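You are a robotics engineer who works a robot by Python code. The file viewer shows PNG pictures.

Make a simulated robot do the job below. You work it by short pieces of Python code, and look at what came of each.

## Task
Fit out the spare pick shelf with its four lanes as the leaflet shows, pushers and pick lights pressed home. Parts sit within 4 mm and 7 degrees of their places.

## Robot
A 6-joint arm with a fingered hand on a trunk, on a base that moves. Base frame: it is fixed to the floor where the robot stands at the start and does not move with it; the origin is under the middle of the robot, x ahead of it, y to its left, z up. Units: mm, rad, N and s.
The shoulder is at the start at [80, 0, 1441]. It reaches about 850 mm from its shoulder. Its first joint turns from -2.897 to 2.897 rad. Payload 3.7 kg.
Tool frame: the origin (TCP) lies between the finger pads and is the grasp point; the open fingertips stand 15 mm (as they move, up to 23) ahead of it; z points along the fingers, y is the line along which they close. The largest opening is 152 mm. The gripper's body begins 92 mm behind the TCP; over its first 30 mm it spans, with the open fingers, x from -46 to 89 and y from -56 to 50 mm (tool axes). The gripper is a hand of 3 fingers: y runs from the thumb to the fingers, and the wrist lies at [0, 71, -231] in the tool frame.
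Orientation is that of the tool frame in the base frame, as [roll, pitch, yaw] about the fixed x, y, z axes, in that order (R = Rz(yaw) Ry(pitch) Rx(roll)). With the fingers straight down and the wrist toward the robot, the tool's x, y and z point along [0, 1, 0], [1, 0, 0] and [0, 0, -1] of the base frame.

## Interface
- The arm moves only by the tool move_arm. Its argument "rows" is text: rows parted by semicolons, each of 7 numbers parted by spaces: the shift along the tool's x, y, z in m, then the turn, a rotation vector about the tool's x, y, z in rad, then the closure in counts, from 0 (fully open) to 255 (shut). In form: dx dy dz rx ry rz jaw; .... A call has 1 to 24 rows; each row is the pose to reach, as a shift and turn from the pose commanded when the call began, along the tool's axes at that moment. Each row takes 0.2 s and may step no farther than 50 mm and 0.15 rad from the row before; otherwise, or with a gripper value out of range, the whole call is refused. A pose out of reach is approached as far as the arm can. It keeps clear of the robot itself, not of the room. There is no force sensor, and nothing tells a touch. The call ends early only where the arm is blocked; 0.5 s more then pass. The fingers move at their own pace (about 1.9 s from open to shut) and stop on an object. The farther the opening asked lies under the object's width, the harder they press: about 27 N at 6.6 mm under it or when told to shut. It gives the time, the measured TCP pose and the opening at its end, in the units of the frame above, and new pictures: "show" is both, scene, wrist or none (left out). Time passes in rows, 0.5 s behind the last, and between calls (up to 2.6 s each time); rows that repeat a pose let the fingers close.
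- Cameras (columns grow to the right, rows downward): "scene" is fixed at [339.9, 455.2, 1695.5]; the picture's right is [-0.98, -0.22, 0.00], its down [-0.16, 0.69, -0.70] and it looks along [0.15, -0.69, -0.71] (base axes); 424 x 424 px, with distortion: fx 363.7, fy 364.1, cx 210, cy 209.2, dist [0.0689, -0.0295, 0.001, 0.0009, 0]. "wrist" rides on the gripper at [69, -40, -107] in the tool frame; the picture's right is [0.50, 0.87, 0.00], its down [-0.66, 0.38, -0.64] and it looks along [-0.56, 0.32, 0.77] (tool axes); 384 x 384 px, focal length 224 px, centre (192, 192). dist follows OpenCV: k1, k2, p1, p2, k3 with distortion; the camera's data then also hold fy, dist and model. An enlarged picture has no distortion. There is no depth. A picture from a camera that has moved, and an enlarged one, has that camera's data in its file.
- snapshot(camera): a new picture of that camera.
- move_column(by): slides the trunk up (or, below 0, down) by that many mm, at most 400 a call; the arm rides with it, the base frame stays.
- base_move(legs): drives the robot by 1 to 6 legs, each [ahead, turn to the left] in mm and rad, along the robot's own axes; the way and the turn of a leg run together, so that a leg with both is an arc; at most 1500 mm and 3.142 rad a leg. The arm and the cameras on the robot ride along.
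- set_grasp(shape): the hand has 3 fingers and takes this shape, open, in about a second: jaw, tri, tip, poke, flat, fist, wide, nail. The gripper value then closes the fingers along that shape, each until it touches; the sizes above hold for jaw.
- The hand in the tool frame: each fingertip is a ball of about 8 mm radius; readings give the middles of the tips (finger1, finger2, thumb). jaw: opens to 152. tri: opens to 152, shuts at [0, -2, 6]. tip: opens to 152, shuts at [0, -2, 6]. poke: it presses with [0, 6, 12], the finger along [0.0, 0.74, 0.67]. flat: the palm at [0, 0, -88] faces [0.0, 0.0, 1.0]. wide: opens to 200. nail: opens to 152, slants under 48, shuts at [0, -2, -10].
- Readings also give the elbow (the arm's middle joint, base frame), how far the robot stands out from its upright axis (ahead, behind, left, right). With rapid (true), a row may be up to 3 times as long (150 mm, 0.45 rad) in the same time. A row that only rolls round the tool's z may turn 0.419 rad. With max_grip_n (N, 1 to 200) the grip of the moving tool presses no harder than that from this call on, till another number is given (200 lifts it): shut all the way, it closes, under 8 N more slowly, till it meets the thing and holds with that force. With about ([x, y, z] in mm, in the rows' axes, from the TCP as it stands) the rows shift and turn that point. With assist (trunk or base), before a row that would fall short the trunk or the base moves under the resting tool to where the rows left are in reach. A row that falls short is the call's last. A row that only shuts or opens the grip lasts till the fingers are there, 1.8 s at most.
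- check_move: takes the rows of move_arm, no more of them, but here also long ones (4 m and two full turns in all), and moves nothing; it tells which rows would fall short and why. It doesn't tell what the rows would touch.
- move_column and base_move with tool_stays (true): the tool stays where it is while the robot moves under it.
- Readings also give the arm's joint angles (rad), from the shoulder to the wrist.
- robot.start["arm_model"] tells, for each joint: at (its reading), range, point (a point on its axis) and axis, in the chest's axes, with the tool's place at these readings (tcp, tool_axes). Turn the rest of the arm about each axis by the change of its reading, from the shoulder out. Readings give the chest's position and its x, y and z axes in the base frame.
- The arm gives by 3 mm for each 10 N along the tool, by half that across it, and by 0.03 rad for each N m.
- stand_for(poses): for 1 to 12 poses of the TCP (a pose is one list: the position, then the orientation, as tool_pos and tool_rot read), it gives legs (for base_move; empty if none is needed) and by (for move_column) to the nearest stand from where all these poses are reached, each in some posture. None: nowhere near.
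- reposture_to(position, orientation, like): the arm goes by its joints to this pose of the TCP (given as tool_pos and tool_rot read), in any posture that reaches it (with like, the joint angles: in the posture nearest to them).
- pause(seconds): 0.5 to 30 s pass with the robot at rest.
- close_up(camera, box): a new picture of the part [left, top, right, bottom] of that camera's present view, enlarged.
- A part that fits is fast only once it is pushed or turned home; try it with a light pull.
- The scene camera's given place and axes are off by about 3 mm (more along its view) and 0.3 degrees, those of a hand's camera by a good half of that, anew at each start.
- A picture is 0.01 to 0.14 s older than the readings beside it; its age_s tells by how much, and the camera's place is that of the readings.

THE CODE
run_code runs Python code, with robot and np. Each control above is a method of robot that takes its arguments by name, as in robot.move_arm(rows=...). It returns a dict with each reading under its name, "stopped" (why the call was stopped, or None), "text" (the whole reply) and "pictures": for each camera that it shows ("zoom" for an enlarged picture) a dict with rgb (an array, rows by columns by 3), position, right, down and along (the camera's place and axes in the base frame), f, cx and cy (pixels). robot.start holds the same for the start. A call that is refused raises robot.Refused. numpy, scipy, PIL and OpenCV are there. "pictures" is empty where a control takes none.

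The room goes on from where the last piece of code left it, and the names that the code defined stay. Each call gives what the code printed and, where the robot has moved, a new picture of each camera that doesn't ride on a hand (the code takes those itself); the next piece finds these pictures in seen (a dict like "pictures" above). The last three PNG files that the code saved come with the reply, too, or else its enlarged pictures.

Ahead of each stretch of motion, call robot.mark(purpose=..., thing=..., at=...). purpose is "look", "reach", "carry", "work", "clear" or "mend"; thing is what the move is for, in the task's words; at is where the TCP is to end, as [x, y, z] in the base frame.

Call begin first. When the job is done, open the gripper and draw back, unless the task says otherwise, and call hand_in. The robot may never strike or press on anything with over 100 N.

Request:
begin()

```text
The code runs in /workdir/runs/start0.
t: 0.0
tool_pos: [132.2, -441.1, 986.4]
tool_rot: [-3.141, 0.001, 1.571]
opening: 152.0
shape: jaw
fingertips: [[73.4, 42.4, 6.5], [-72.2, 41.4, 5.7], [-0.5, -84.4, 5.5]]
joint angles: [1.3, 0.52, 0.0, 1.396, -0.752, -2.007, -1.599]
elbow: [134.9, -193.2, 1161.7]
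trunk travel left (down, up): [-801.0, 39.0]
robot x, y, heading: [-0.0, 2.3, -0.002]
stands out: [268.0, 268.0, 304.0, 527.0]
chest position: [-0.3, -0.2, 1440.6]
chest axes: [[1.0, 0.0, 0.0], [0.0, 1.0, 0.0001], [0.0, -0.0001, 1.0]]
at 0 s; pictures: scene
```

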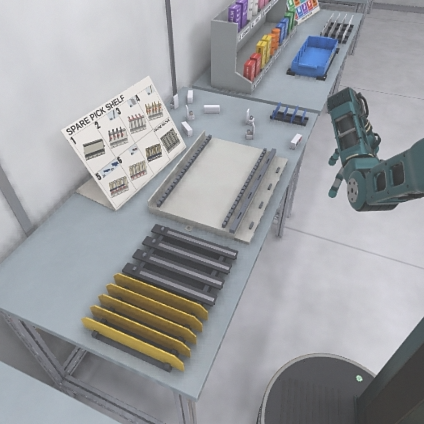

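```python
import json
from PIL import Image
print({k:v for k,v in robot.start.items() if k not in('pictures',)})
p=robot.start['pictures']['scene']
print({k:v for k,v in p.items() if k!='rgb'})
def cu(cam,box,name,scale=None):
    r=robot.close_up(camera=cam,box=box)
    z=r['pictures']['zoom']
    im=Image.fromarray(z['rgb'])
    if scale: im=im.resize((int(im.width*scale),int(im.height*scale)),Image.LANCZOS)
    im.save(name)
    return z
z=cu('scene',[55,70,195,215],'a.png',2)
print({k:v for k,v in z.items() if k!='rgb'}, z['rgb'].shape)
z=cu('scene',[140,80,320,260],'b.png',2)
z=cu('scene',[70,210,250,390],'c.png',2)
```

```text
{'stopped': None, 'text': 't: 0.0\ntool_pos: [132.2, -441.1, 986.4]\ntool_rot: [-3.141, 0.001, 1.571]\nopening: 152.0\nshape: jaw\nfingertips: [[73.4, 42.4, 6.5], [-72.2, 41.4, 5.7], [-0.5, -84.4, 5.5]]\njoint angles: [1.3, 0.52, 0.0, 1.396, -0.752, -2.007, -1.599]\nelbow: [134.9, -193.2, 1161.7]\ntrunk travel left (down, up): [-801.0, 39.0]\nrobot x, y, heading: [-0.0, 2.3, -0.002]\nstands out: [268.0, 268.0, 304.0, 527.0]\nchest position: [-0.3, -0.2, 1440.6]\nchest axes: [[1.0, 0.0, 0.0], [0.0, 1.0, 0.0001], [0.0, -0.0001, 1.0]]', 't': 0.0, 'tool_pos': [132.2, -441.1, 986.4], 'tool_rot': [-3.141, 0.001, 1.571], 'opening': 152.0, 'shape': 'jaw', 'fingertips': [[73.4, 42.4, 6.5], [-72.2, 41.4, 5.7], [-0.5, -84.4, 5.5]], 'joint angles': [1.3, 0.52, 0.0, 1.396, -0.752, -2.007, -1.599], 'elbow': [134.9, -193.2, 1161.7], 'trunk travel left (down, up)': [-801.0, 39.0], 'robot x, y, heading': [-0.0, 2.3, -0.002], 'stands out': [268.0, 268.0, 304.0, 527.0], 'chest position': [-0.3, -0.2, 1440.6], 'chest axes': [[1.0, 0.0, 0.0], [0.0, 1.0, 0.0001], [0.0, -0.0001, 1.0]], 'arm_model': {'at': [1.29957, 0.52081, 0.0, 1.39696, -0.75189, -2.00678, -1.59872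], 'range': [[-2.86234, 2.86234], [-1.15192, 2.16421], [0.0, 0.0], [0.03491, 2.56563], [-2.86234, 2.86234], [-2.00713, 0.95993], [-3.00197, 3.00197]], 'point': [[80.0, 0.2, 98.3], [80.0, 0.2, 0.1], [93.7, -48.9, -88.8], [133.6, -192.7, -278.5], [157.9, -280.1, -283.0], [202.8, -441.3, -222.5], [157.8, -441.3, -276.1]], 'axis': [[0.0, -0.0001, -1.0], [-0.9635, -0.2679, 0.0001], [0.0, 0.0, 0.0], [-0.9635, -0.2679, 0.0001], [0.2519, -0.906, 0.3401], [-0.7659, 0.0282, 0.6423], [-0.6426, -0.0001, -0.7662]], 'slides': [False, False, False, False, False, False, False], 'tcp': [132.1, -441.4, -453.1], 'tool_axes': [[0.0001, 1.0, -0.0002], [1.0, -0.0001, 0.0002], [0.0002, -0.0002, -1.0]]}}
{'position': array([ 339.9,  455.2, 1695.5]), 'right': array([-0.9757, -0.219 ,  0.    ]), 'down': array([-0.1556,  0.6934, -0.7035]), 'along': array([ 0.1541, -0.6865, -0.7107]), 'f': 363.7, 'cx': 210.0, 'cy': 209.2, 'fy': 364.1, 'dist': array([ 0.0689, -0.0295,  0.001 ,  0.0009,  0.    ]), 'model': 'radial', 'age_s': 0.026}
{'position': array([ 339.9,  455.2, 1695.5]), 'right': array([-0.9757, -0.219 ,  0.    ]), 'down': array([-0.1556,  0.6934, -0.7035]), 'along': array([ 0.1541, -0.6865, -0.7107]), 'f': 1072.9, 'cx': 460.4, 'cy': 406.8, 'age_s': 0.026} (424, 424, 3)
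at 0 s; pictures: a.png, b.png, c.png
```

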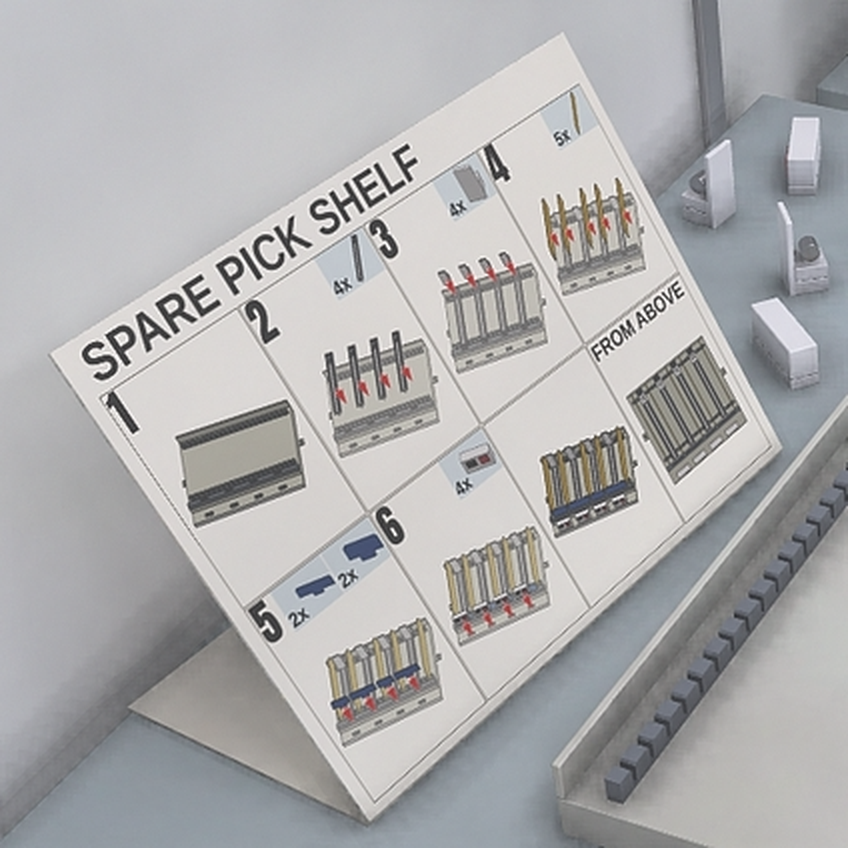

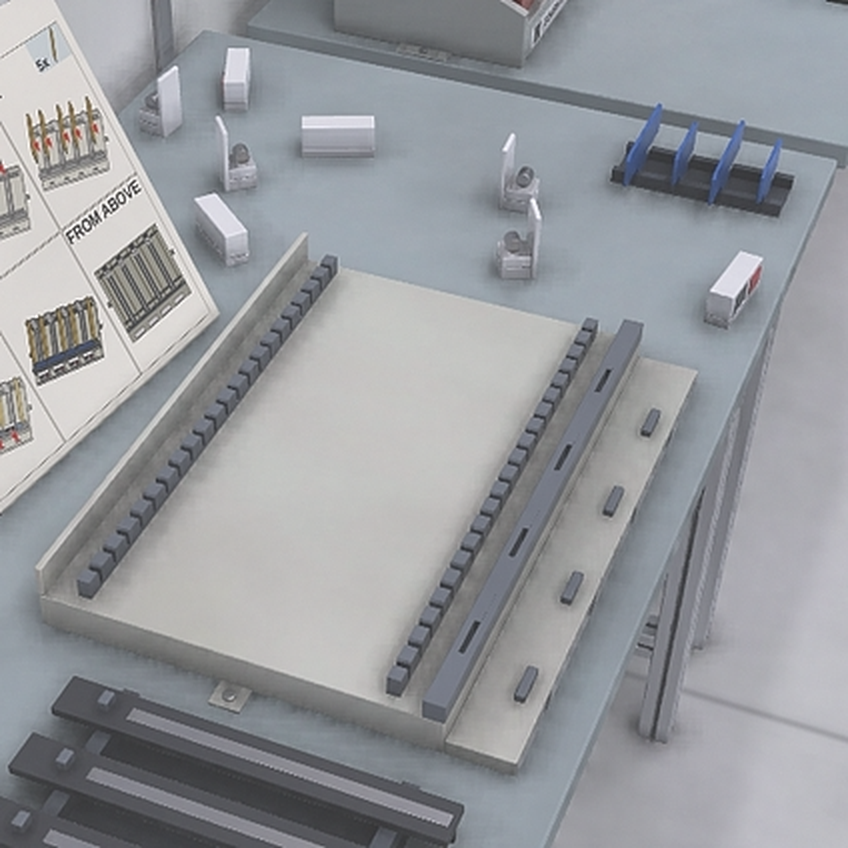

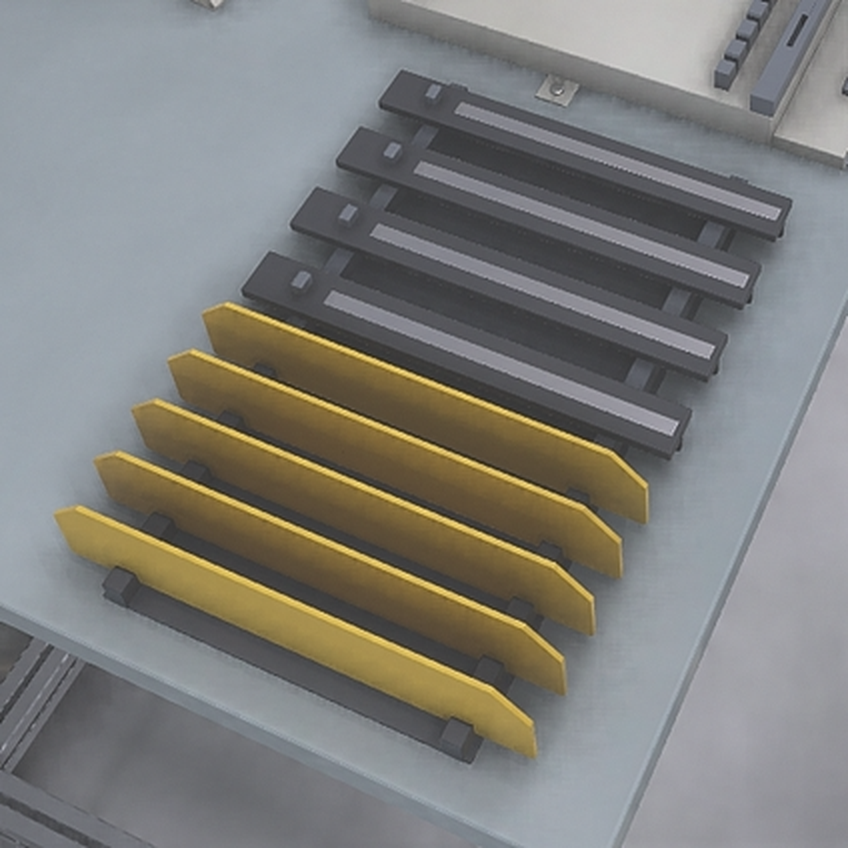

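```python
z=cu('scene',[75,115,140,180],'a.png',2)
z=cu('scene',[115,80,180,145],'b.png',2)
z=cu('scene',[125,115,190,180],'c.png',2)
```

```text
at 0 s; pictures: a.png, b.png, c.png
```

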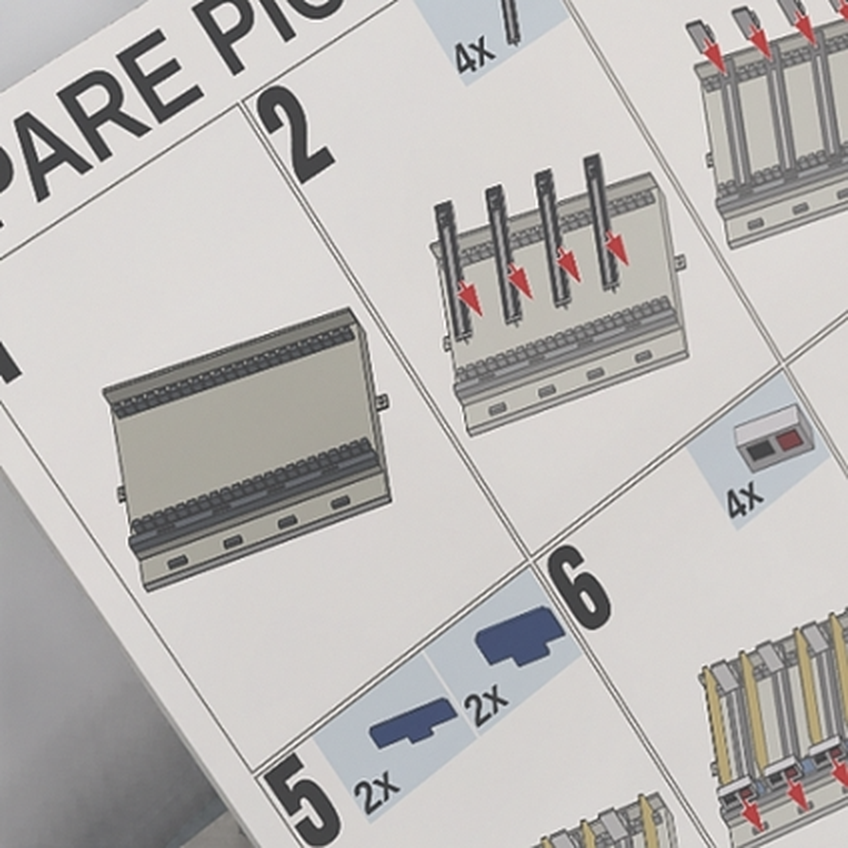

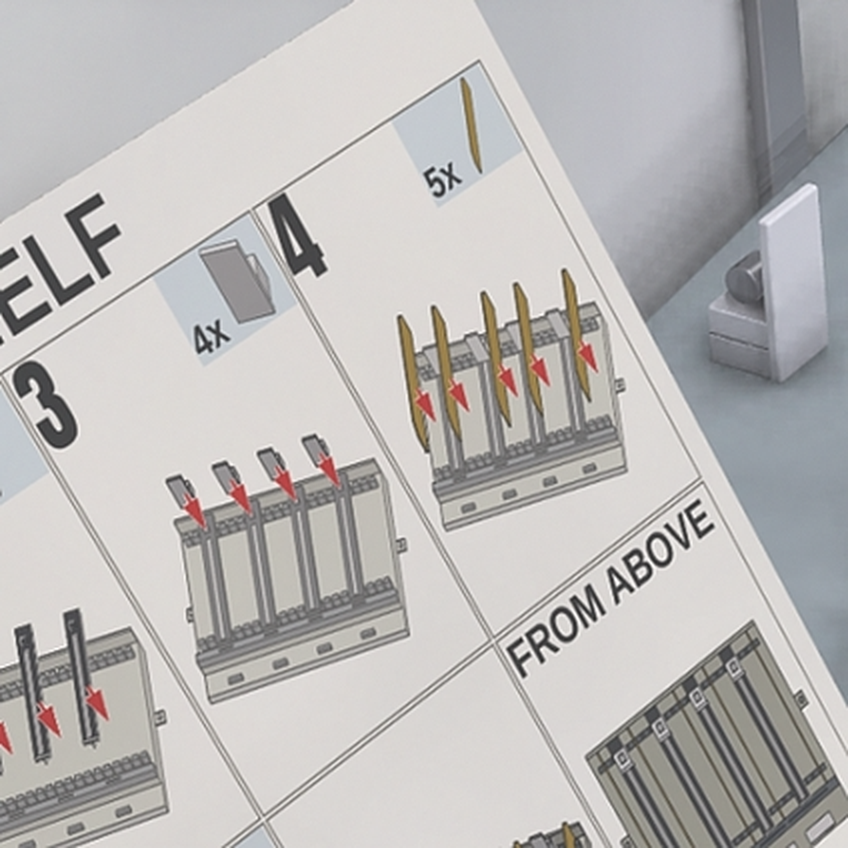

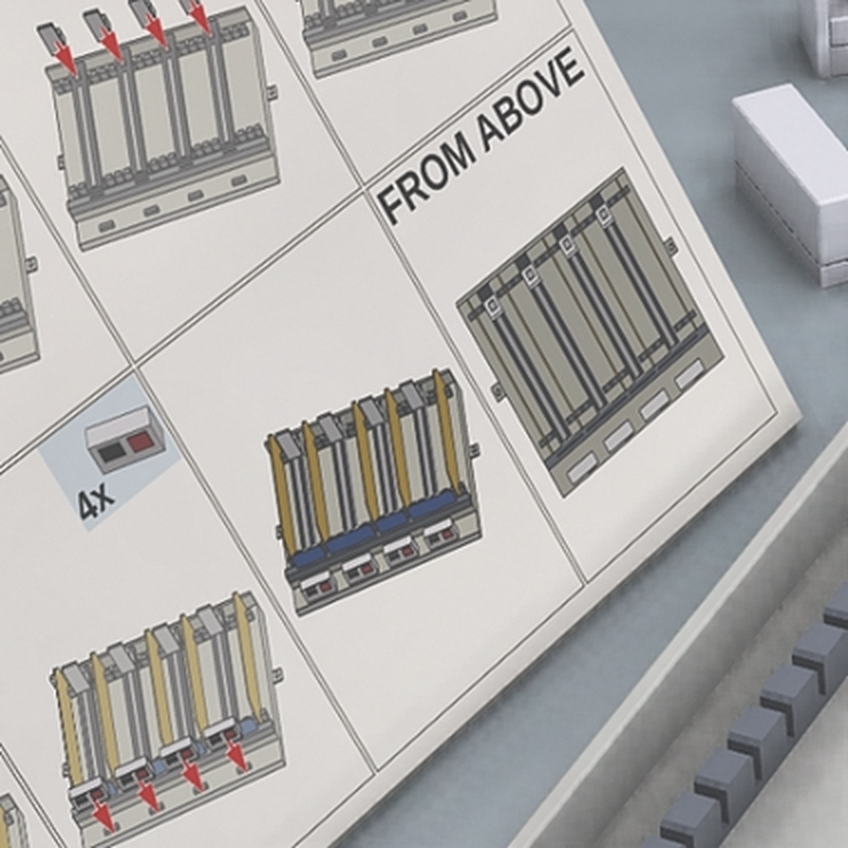

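```python
r=robot.snapshot(camera='wrist')
w=r['pictures']['wrist']
print({k:v for k,v in w.items() if k!='rgb'})
Image.fromarray(w['rgb']).resize((848,848),Image.LANCZOS).save('a.png')
z=cu('scene',[95,150,160,215],'b.png',2)
z=cu('scene',[152,122,190,162],'c.png',2)
```

```text
{'position': array([  95.6, -372.6, 1093.5]), 'right': array([ 8.665e-01,  4.991e-01, -4.000e-04]), 'down': array([ 0.3825, -0.6634,  0.6431]), 'along': array([ 0.3207, -0.5574, -0.7658]), 'f': 224.2, 'cx': 192.0, 'cy': 192.0, 'age_s': 0.031}
at 0 s; pictures: a.png, b.png, c.png
```

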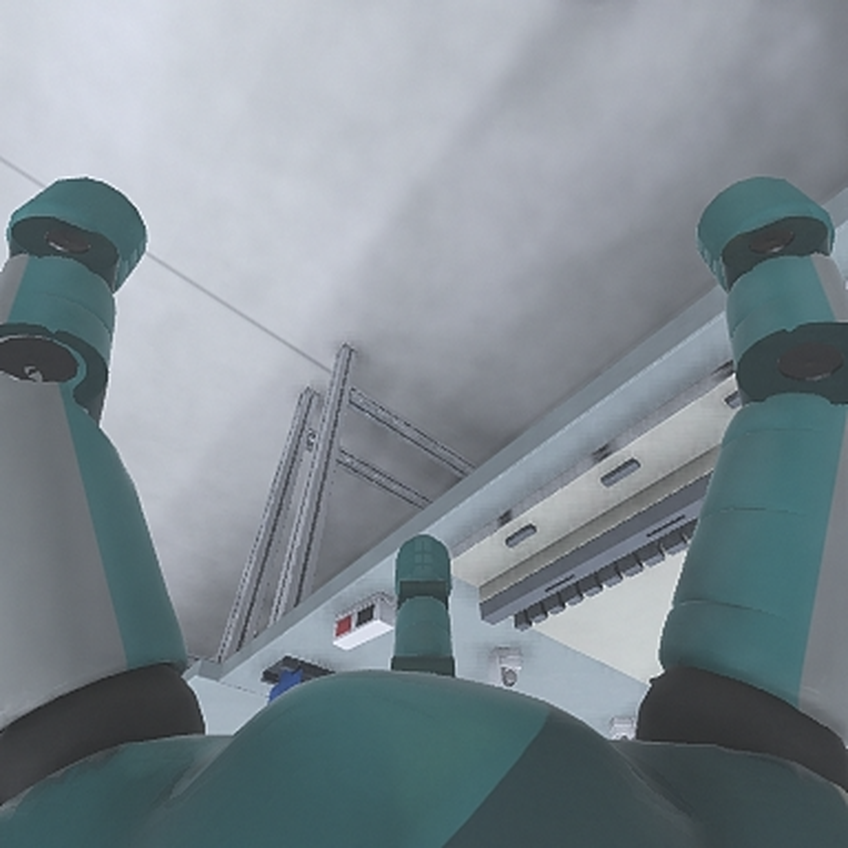

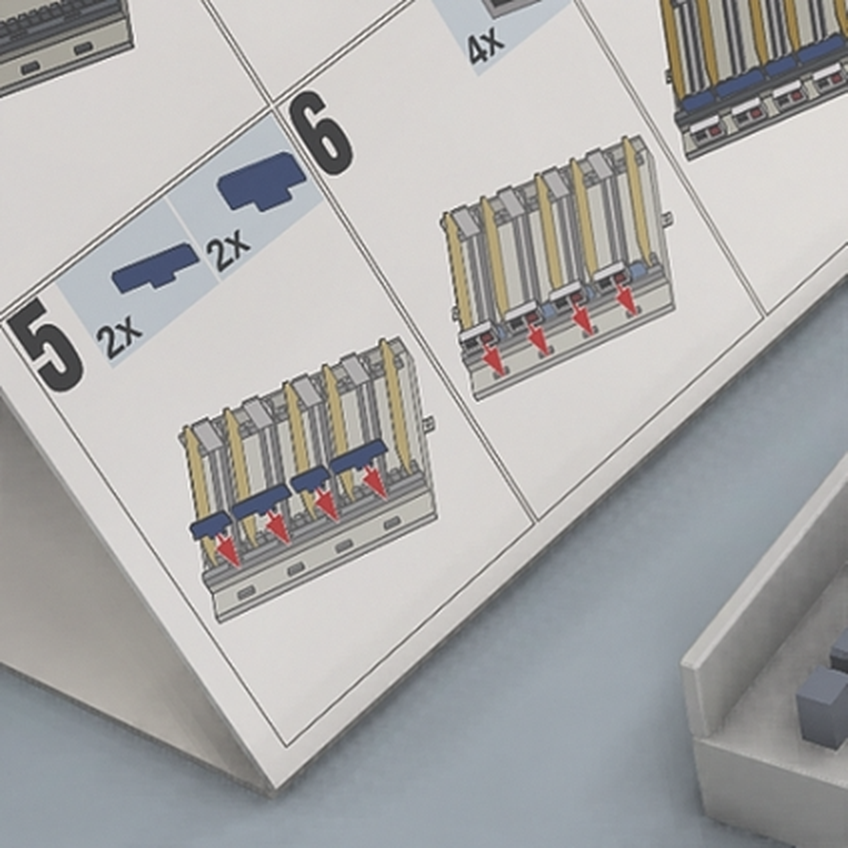

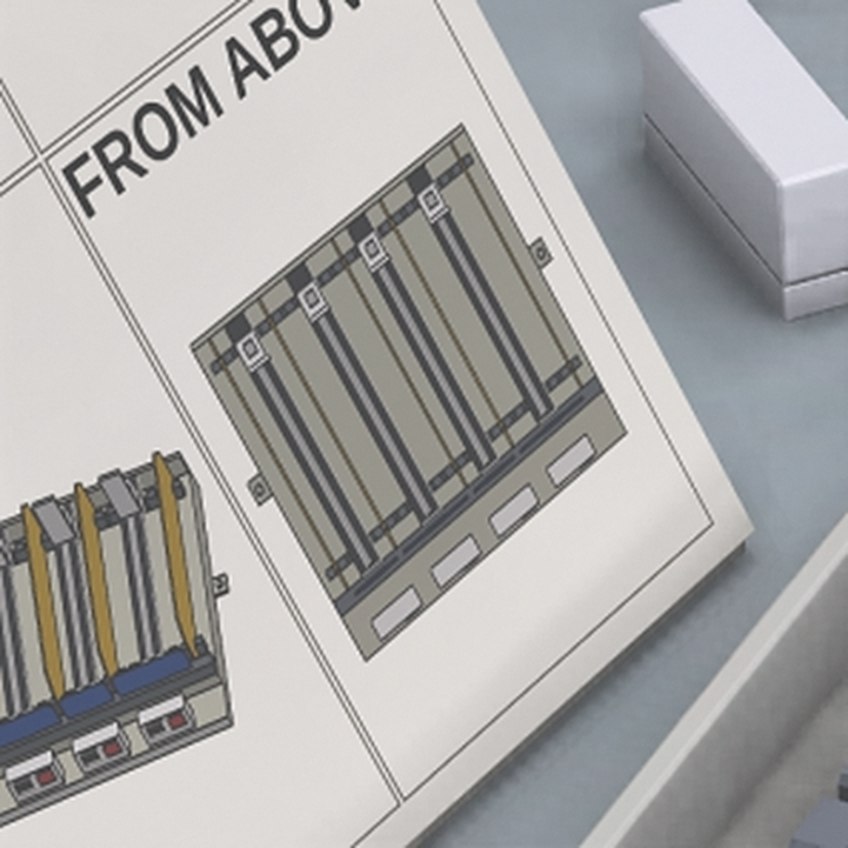

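```python
import cv2
from scipy.spatial.transform import Rotation as Rot
from PIL import ImageDraw
Z={}
def cu(cam,box,name,scale=2,grid=False):
    r=robot.close_up(camera=cam,box=box)
    z=dict(r['pictures']['zoom'])
    im=Image.fromarray(z['rgb'])
    im=im.resize((int(im.width*scale),int(im.height*scale)),Image.BICUBIC)
    z['scale']=scale
    Z[name]=z
    im.save(name+'.png')
    return z
def ray(c,u,v):
    s=c.get('scale',1)
    u=(u+0.5)/s-0.5; v=(v+0.5)/s-0.5
    x=(u-c['cx'])/c['f']; y=(v-c['cy'])/c.get('fy',c['f'])
    if 'dist' in c:
        K=np.array([[c['f'],0,c['cx']],[0,c['fy'],c['cy']],[0,0,1]])
        x,y=cv2.undistortPoints(np.array([[[u,v]]],float),K,np.array(c['dist']))[0,0]
    d=np.array(c['along'])+x*np.array(c['right'])+y*np.array(c['down'])
    return np.array(c['position'],float),d/np.linalg.norm(d)
def onz(c,u,v,z):
    o,d=ray(c,u,v); return o+d*(z-o[2])/d[2]
def proj(c,P):
    P=np.atleast_2d(P)-np.array(c['position'])
    zz=P@np.array(c['along']); x=P@np.array(c['right'])/zz; y=P@np.array(c['down'])/zz
    if 'dist' in c:
        k1,k2,p1,p2,k3=c['dist']; r2=x*x+y*y; f=1+k1*r2+k2*r2*r2+k3*r2**3
        x,y=x*f+2*p1*x*y+p2*(r2+2*x*x), y*f+p1*(r2+2*y*y)+2*p2*x*y
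    s=c.get('scale',1)
    u=x*c['f']+c['cx']; v=y*c.get('fy',c['f'])+c['cy']
    return np.stack([(u+0.5)*s-0.5,(v+0.5)*s-0.5],1)
def tri(*obs):
    A=np.zeros((3,3));b=np.zeros(3);R=[]
    for c,u,v in obs:
        o,d=ray(c,u,v);M=np.eye(3)-np.outer(d,d);A+=M;b+=M@o;R.append((o,M))
    P=np.linalg.solve(A,b)
    return P.round(1),[round(float(np.linalg.norm(M@(P-o))),1) for o,M in R]
cu('wrist',[195,190,315,310],'w1')
cu('scene',[235,125,305,195],'s1')
cu('scene',[205,180,275,250],'s2')
```

```text
at 0 s; pictures: w1.png, s1.png, s2.png
```

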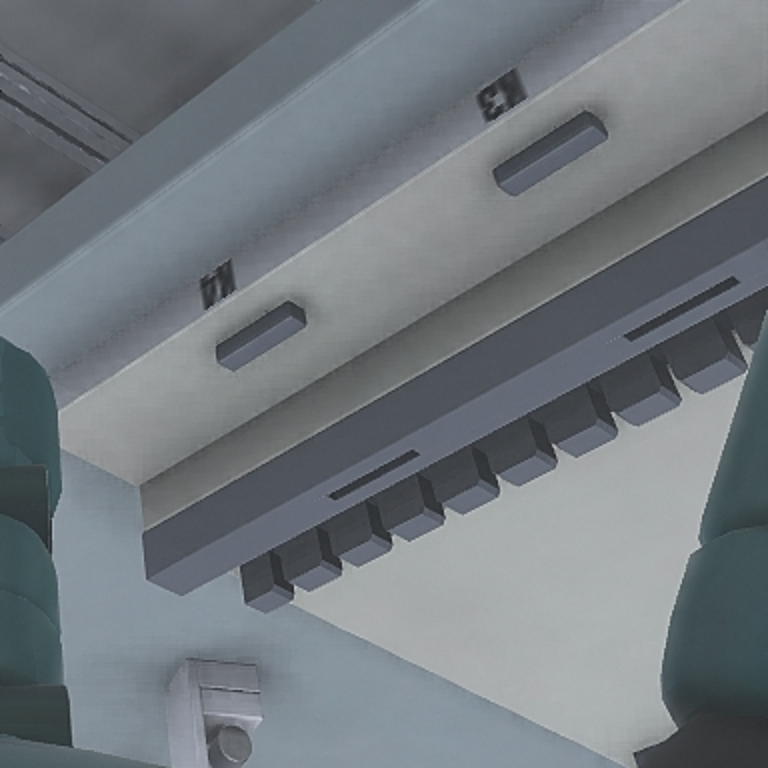

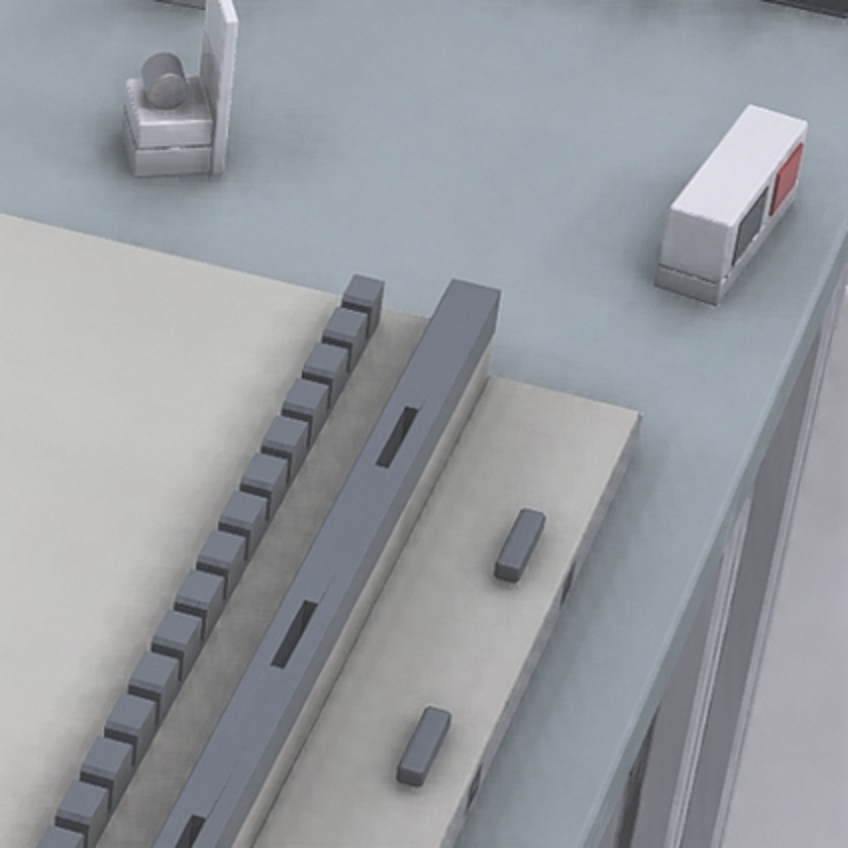

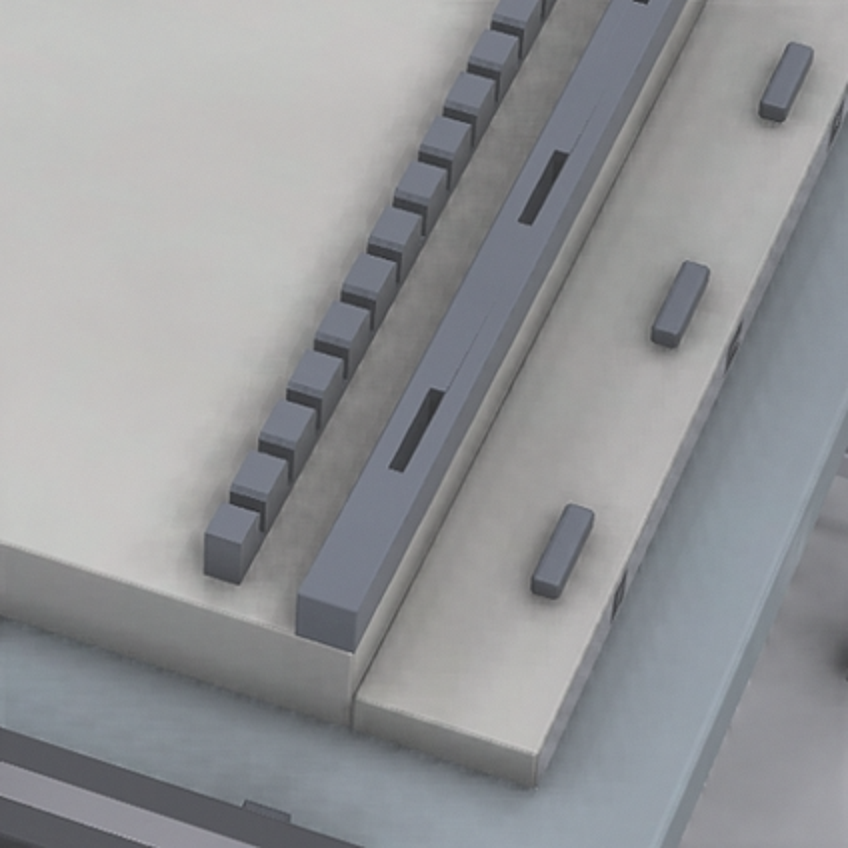

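```python
w1,s1,s2=Z['w1'],Z['s1'],Z['s2']
print('slot4',tri((w1,374,475),(s1,397,437)))
print('slot3',tri((w1,682,308),(s1,294,634)))
print('rail far front top',tri((w1,147,578),(s1,501,291)))
print('rail far back top',tri((w1,183,594),(s1,453,279)))
print('ledge inner',tri((w1,140,484),(s1,490,376)))
print('stud4 top',tri((w1,264,343),(s1,521,541)))
print('stud3 top',tri((w1,555,160),(s1,424,742)))
print('tooth end',tri((w1,268,600),(s1,364,289)))
print('pusher base', tri((w1,258,662),(s1,134,176)))
```

```text
slot4 (array([ 367. , -626. ,  871.7]), [1.2, 1.2])
slot3 (array([ 385.8, -531.5,  870.1]), [0.3, 0.3])
rail far front top (array([ 343.6, -704.2,  872.5]), [2.1, 2.1])
rail far back top (array([ 358.9, -707.1,  872.4]), [2.2, 2.2])
ledge inner (array([ 342.8, -701.8,  842. ]), [1.8, 1.8])
stud4 top (array([ 325.8, -615.7,  848.3]), [0.3, 0.3])
stud3 top (array([ 344.9, -522.6,  845.7]), [0.6, 0.6])
tooth end (array([ 385.5, -698.7,  870.8]), [1.9, 1.9])
pusher base (array([ 471.9, -808. ,  825.3]), [3.0, 3.0])
at 0 s; pictures: none, as the robot has not moved
```

```python
def vert(c,top,ztop,*pts):
    P=onz(c,*top,ztop); out=[]
    for p in pts:
        zs=np.linspace(ztop-120,ztop+120,2401)
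        Q=np.tile(P,(len(zs),1));Q[:,2]=zs
        e=np.linalg.norm(proj(c,Q)-np.array(p),axis=1);i=e.argmin();out.append((round(zs[i],1),round(e[i],1)))
    return P.round(1),out
print(vert(s2,(357,612),871,(354,651),(354,697),(352,727)))
print(vert(s2,(536,756),841,(534,787)))
print(vert(s2,(240,542),871,(239,584)))
for p in [(417,430),(543,187)]: print(onz(s2,*p,871))
for p in [(294,634),(397,437)]: print(onz(s1,*p,871))
# tiles
def tiles(cam,x0,y0,x1,y1,size=70,step=56):
    T=[]
    for x in np.arange(x0,x1-size+step,step):
        for y in np.arange(y0,y1-size+step,step):
            x=min(x,424-size if cam=='scene' else 384-size); y=min(y,424-size if cam=='scene' else 384-size)
            T.append(dict(robot.close_up(camera=cam,box=[int(x),int(y),int(x+size),int(y+size)])['pictures']['zoom']))
    return T
T0=tiles('scene',60,70,330,390)
print(len(T0))
```

```text
(array([ 427.2, -269.4,  871. ]), [(np.float64(856.2), np.float64(0.1)), (np.float64(838.4), np.float64(3.2)), (np.float64(826.6), np.float64(3.4))])
(array([ 378.5, -258.4,  841. ]), [(np.float64(828.8), np.float64(1.9))])
(array([ 460.1, -286.2,  871. ]), [(np.float64(855.1), np.float64(0.9))])
[ 422.93492115 -334.56543867  871.        ]
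[ 404.38323255 -432.86485789  871.        ]
[ 385.87948017 -530.96321356  871.        ]
[ 367.16327607 -628.86625091  871.        ]
30
at 0 s; pictures: 041_zoom.png, 042_zoom.png, 043_zoom.png
```

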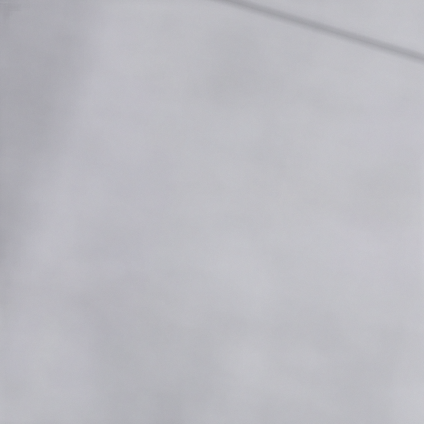

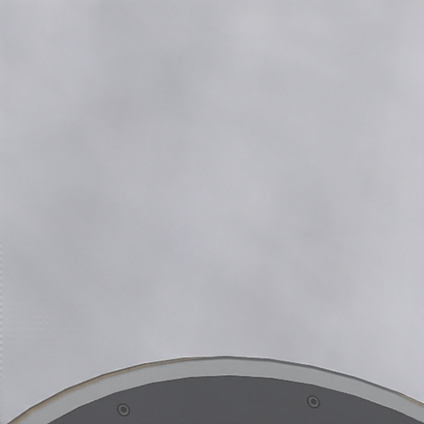

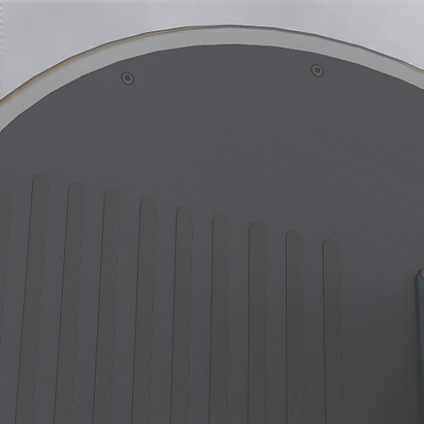

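```python
O=np.array([395.1,-482.1,0]); ang=np.radians(-10.73)
U=np.array([np.cos(ang),np.sin(ang),0]); V=np.array([-np.sin(ang),np.cos(ang),0]); W=np.array([0,0,1.])
def S2B(u,v,z): return O+u*U+v*V+z*W
def B2S(P):
    P=np.array(P,float)-O; return np.array([P@U,P@V,P@W]).T
def sample(T,P,shape):
    out=np.zeros((len(P),3),np.float32); best=np.full(len(P),-1e9)
    for c in T:
        c={k:v for k,v in c.items() if k!='scale'}
        q=proj(c,P); h,w=c['rgb'].shape[:2]
        front=(P-np.array(c['position']))@np.array(c['along'])>0
        m=np.minimum(np.minimum(q[:,0],w-1-q[:,0]),np.minimum(q[:,1],h-1-q[:,1]))
        m=np.where((m>0)&front,m+c['f'],-1e9)
        sel=m>best
        if not sel.any(): continue
        im=cv2.remap(c['rgb'],q[:,0].reshape(shape).astype(np.float32),q[:,1].reshape(shape).astype(np.float32),cv2.INTER_CUBIC).reshape(-1,3)
        out[sel]=im[sel];best[sel]=m[sel]
    return out.reshape(*shape,3).astype(np.uint8)
def ortho(T,z,u0,u1,v0,v1,res,name,g=50,gain=1):
    # picture: up = +u, left = +v
    us=np.arange(u1,u0,-1/res);vs=np.arange(v1,v0,-1/res)
    VV,UU=np.meshgrid(vs,us)
    P=O+UU.reshape(-1,1)*U+VV.reshape(-1,1)*V+z*W
    a=sample(T,P,UU.shape)
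    if gain!=1: a=np.clip(a.astype(float)*gain,0,255).astype(np.uint8)
    im=Image.fromarray(a);d=ImageDraw.Draw(im,'RGBA')
    if g:
        for u in np.arange(np.ceil(u0/g)*g,u1+.1,g):
            y=(u1-u)*res;d.line([(0,y),(im.width,y)],fill=(255,0,0,60));d.text((2,y),str(int(u)),fill=(255,0,0))
        for v in np.arange(np.ceil(v0/g)*g,v1+.1,g):
            x=(v1-v)*res;d.line([(x,0),(x,im.height)],fill=(255,0,0,60));d.text((x+2,2),str(int(v)),fill=(255,0,0))
    im.save(name+'.png');return a
ortho(T0,871,-90,330,-250,250,2.4,'a');
ortho(T0,826,-120,520,-620,-150,1.8,'b');
ortho(T0,850,-120,330,220,780,2,'c');
```

```text
at 0 s; pictures: a.png, b.png, c.png
```

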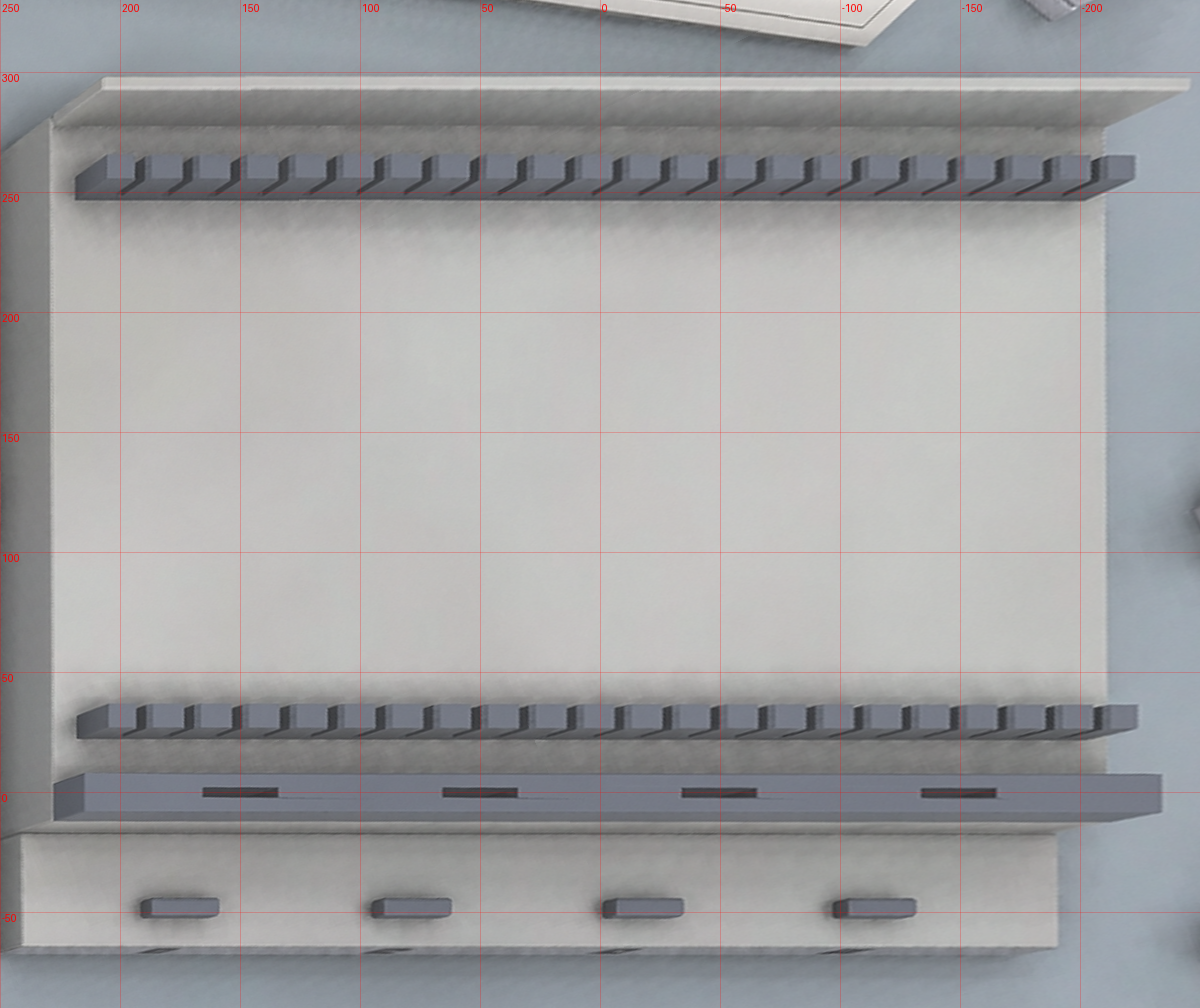

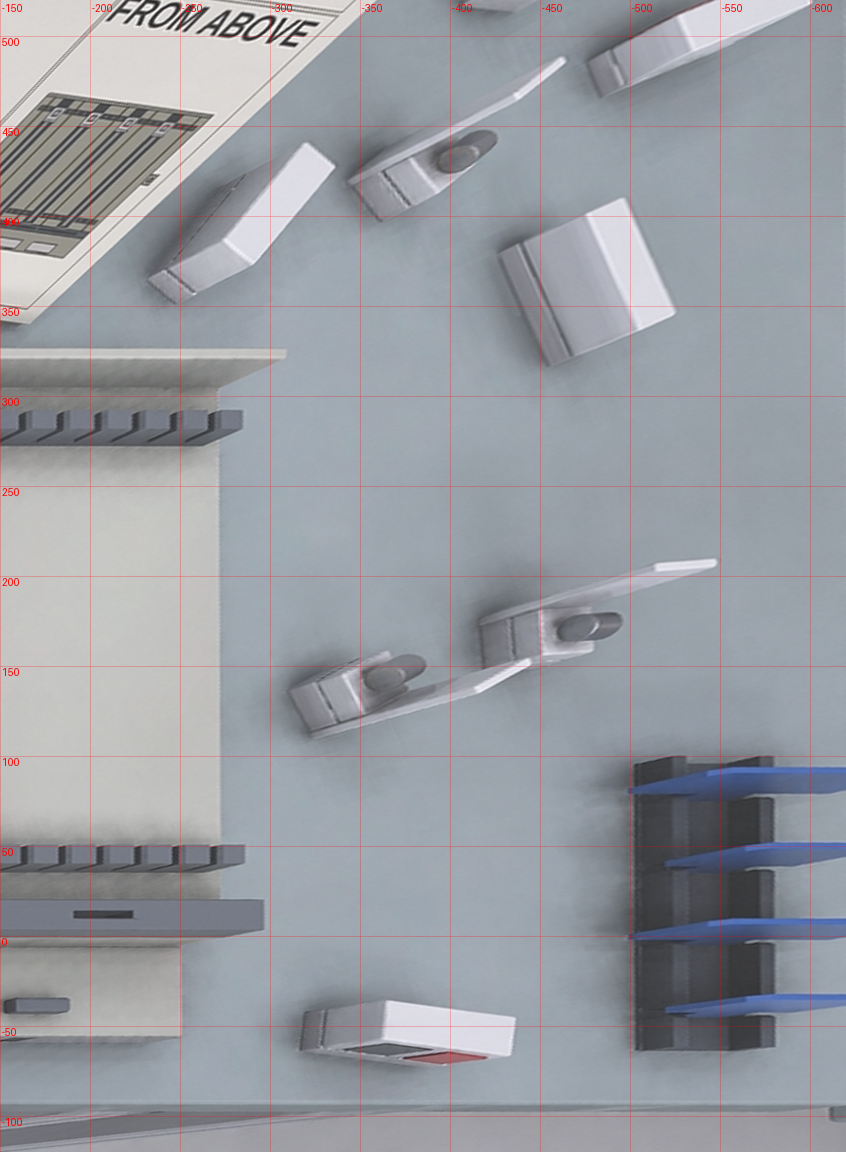

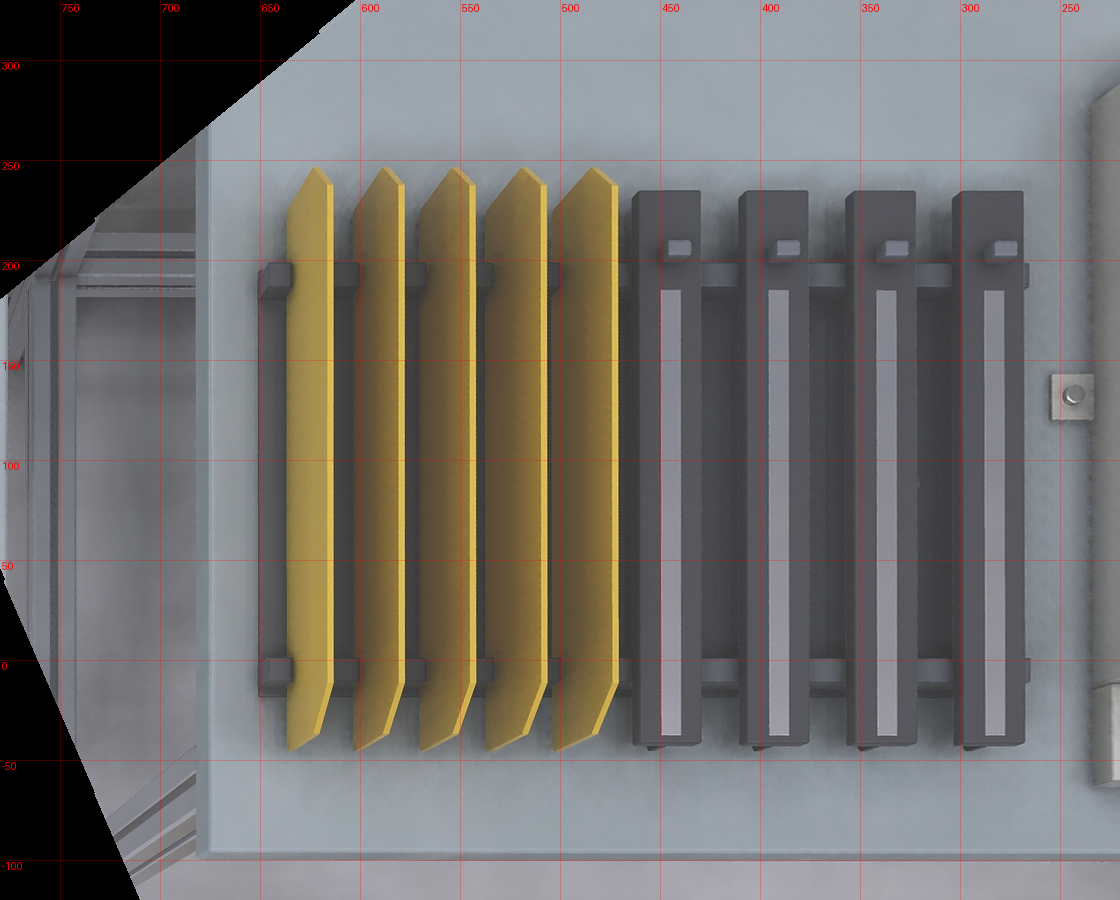

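```python
z=cu('scene',[152,122,190,162],'l1',2)
src=np.float32([[191,346],[463,124],[628,432],[366,661]])
w_,h_=450,340; k=2.2
dst=np.float32([[0,0],[w_,0],[w_,h_],[0,h_]])*k+60
H=cv2.getPerspectiveTransform(src,dst)
a=cv2.warpPerspective(np.array(Image.open('l1.png')),H,(int(w_*k+120),int(h_*k+120)),flags=cv2.INTER_CUBIC)
im=Image.fromarray(a);d=ImageDraw.Draw(im)
for s in range(-200,201,20):
    x=(225-s)*k+60; d.line([(x,30),(x,58)],fill=(255,0,0)); d.text((x-8,15),str(s),fill=(255,0,0))
im.save('a.png')
cu('scene',[315,80,424,220],'b',2)
cu('scene',[160,80,230,150],'c',2);
```

```text
at 0 s; pictures: a.png, b.png, c.png
```

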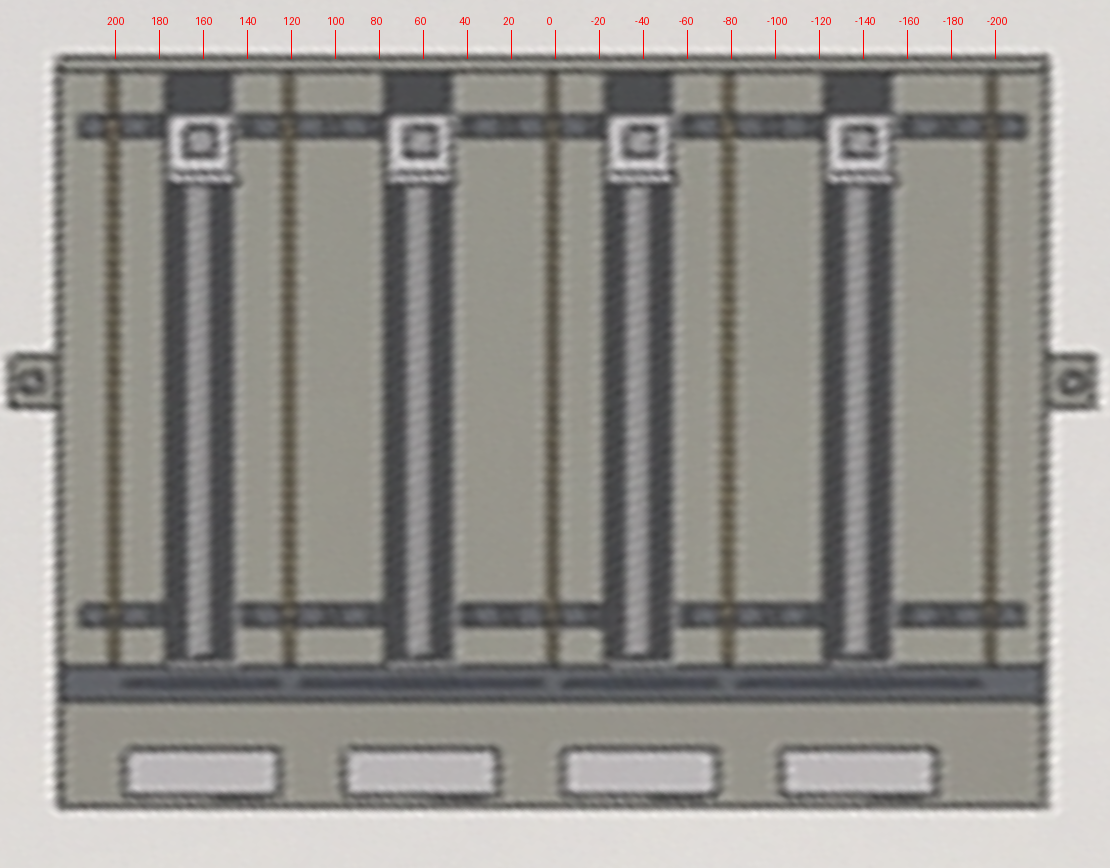

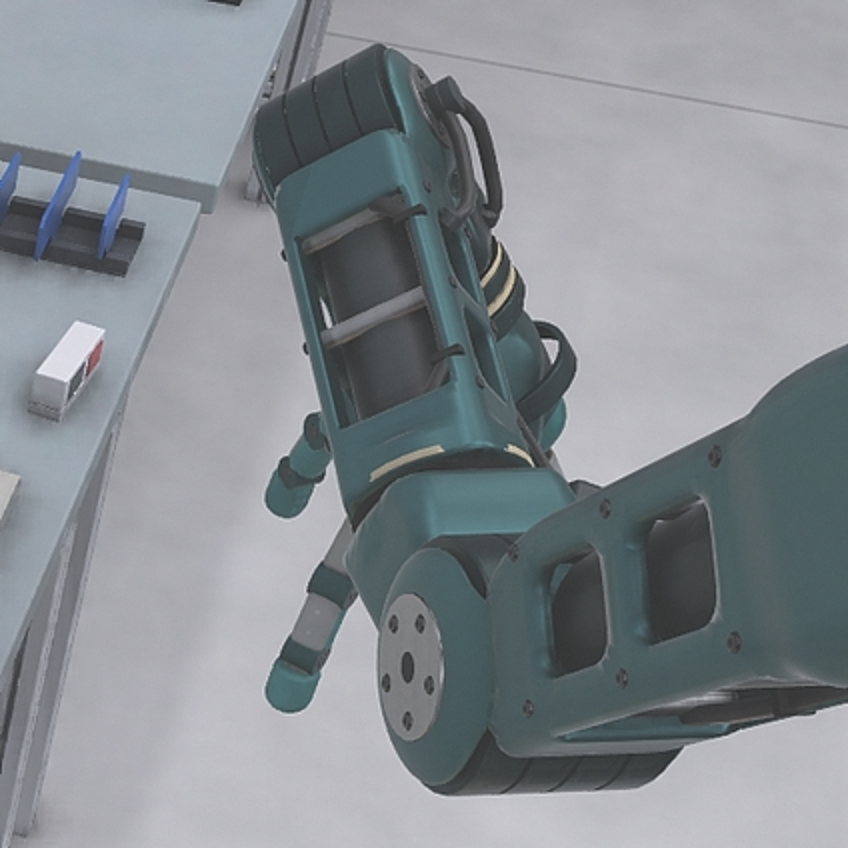

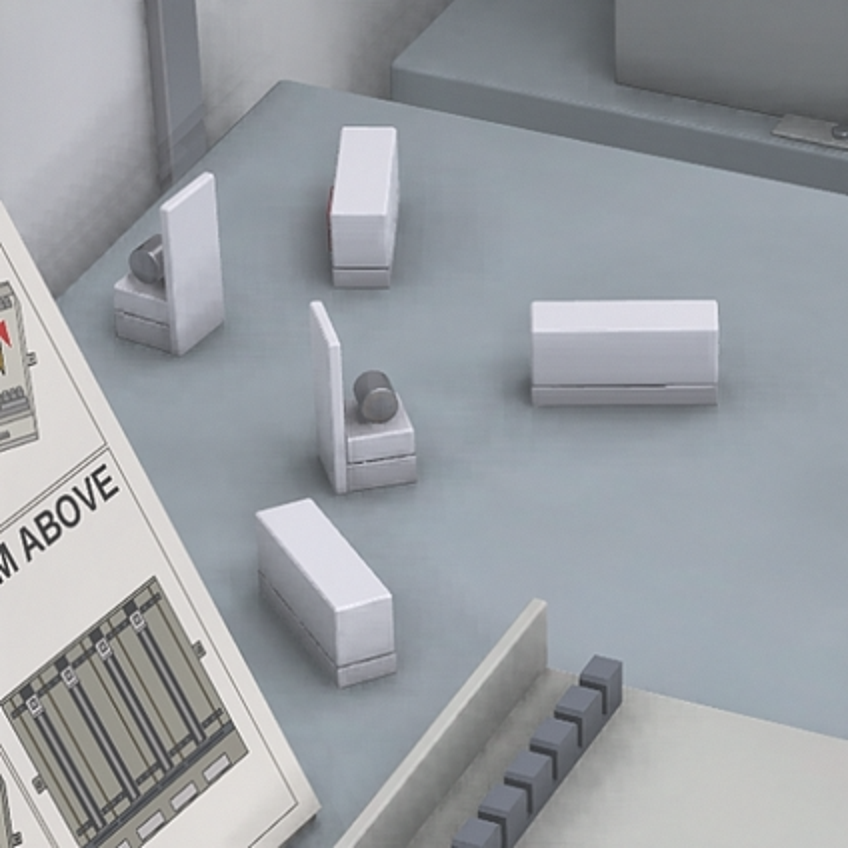

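```python
O=O-10*V
cu('scene',[190,240,250,310],'a',2)
cu('scene',[120,215,180,280],'b',2)
cu('scene',[255,90,325,160],'c',2);
```

```text
at 0 s; pictures: a.png, b.png, c.png
```

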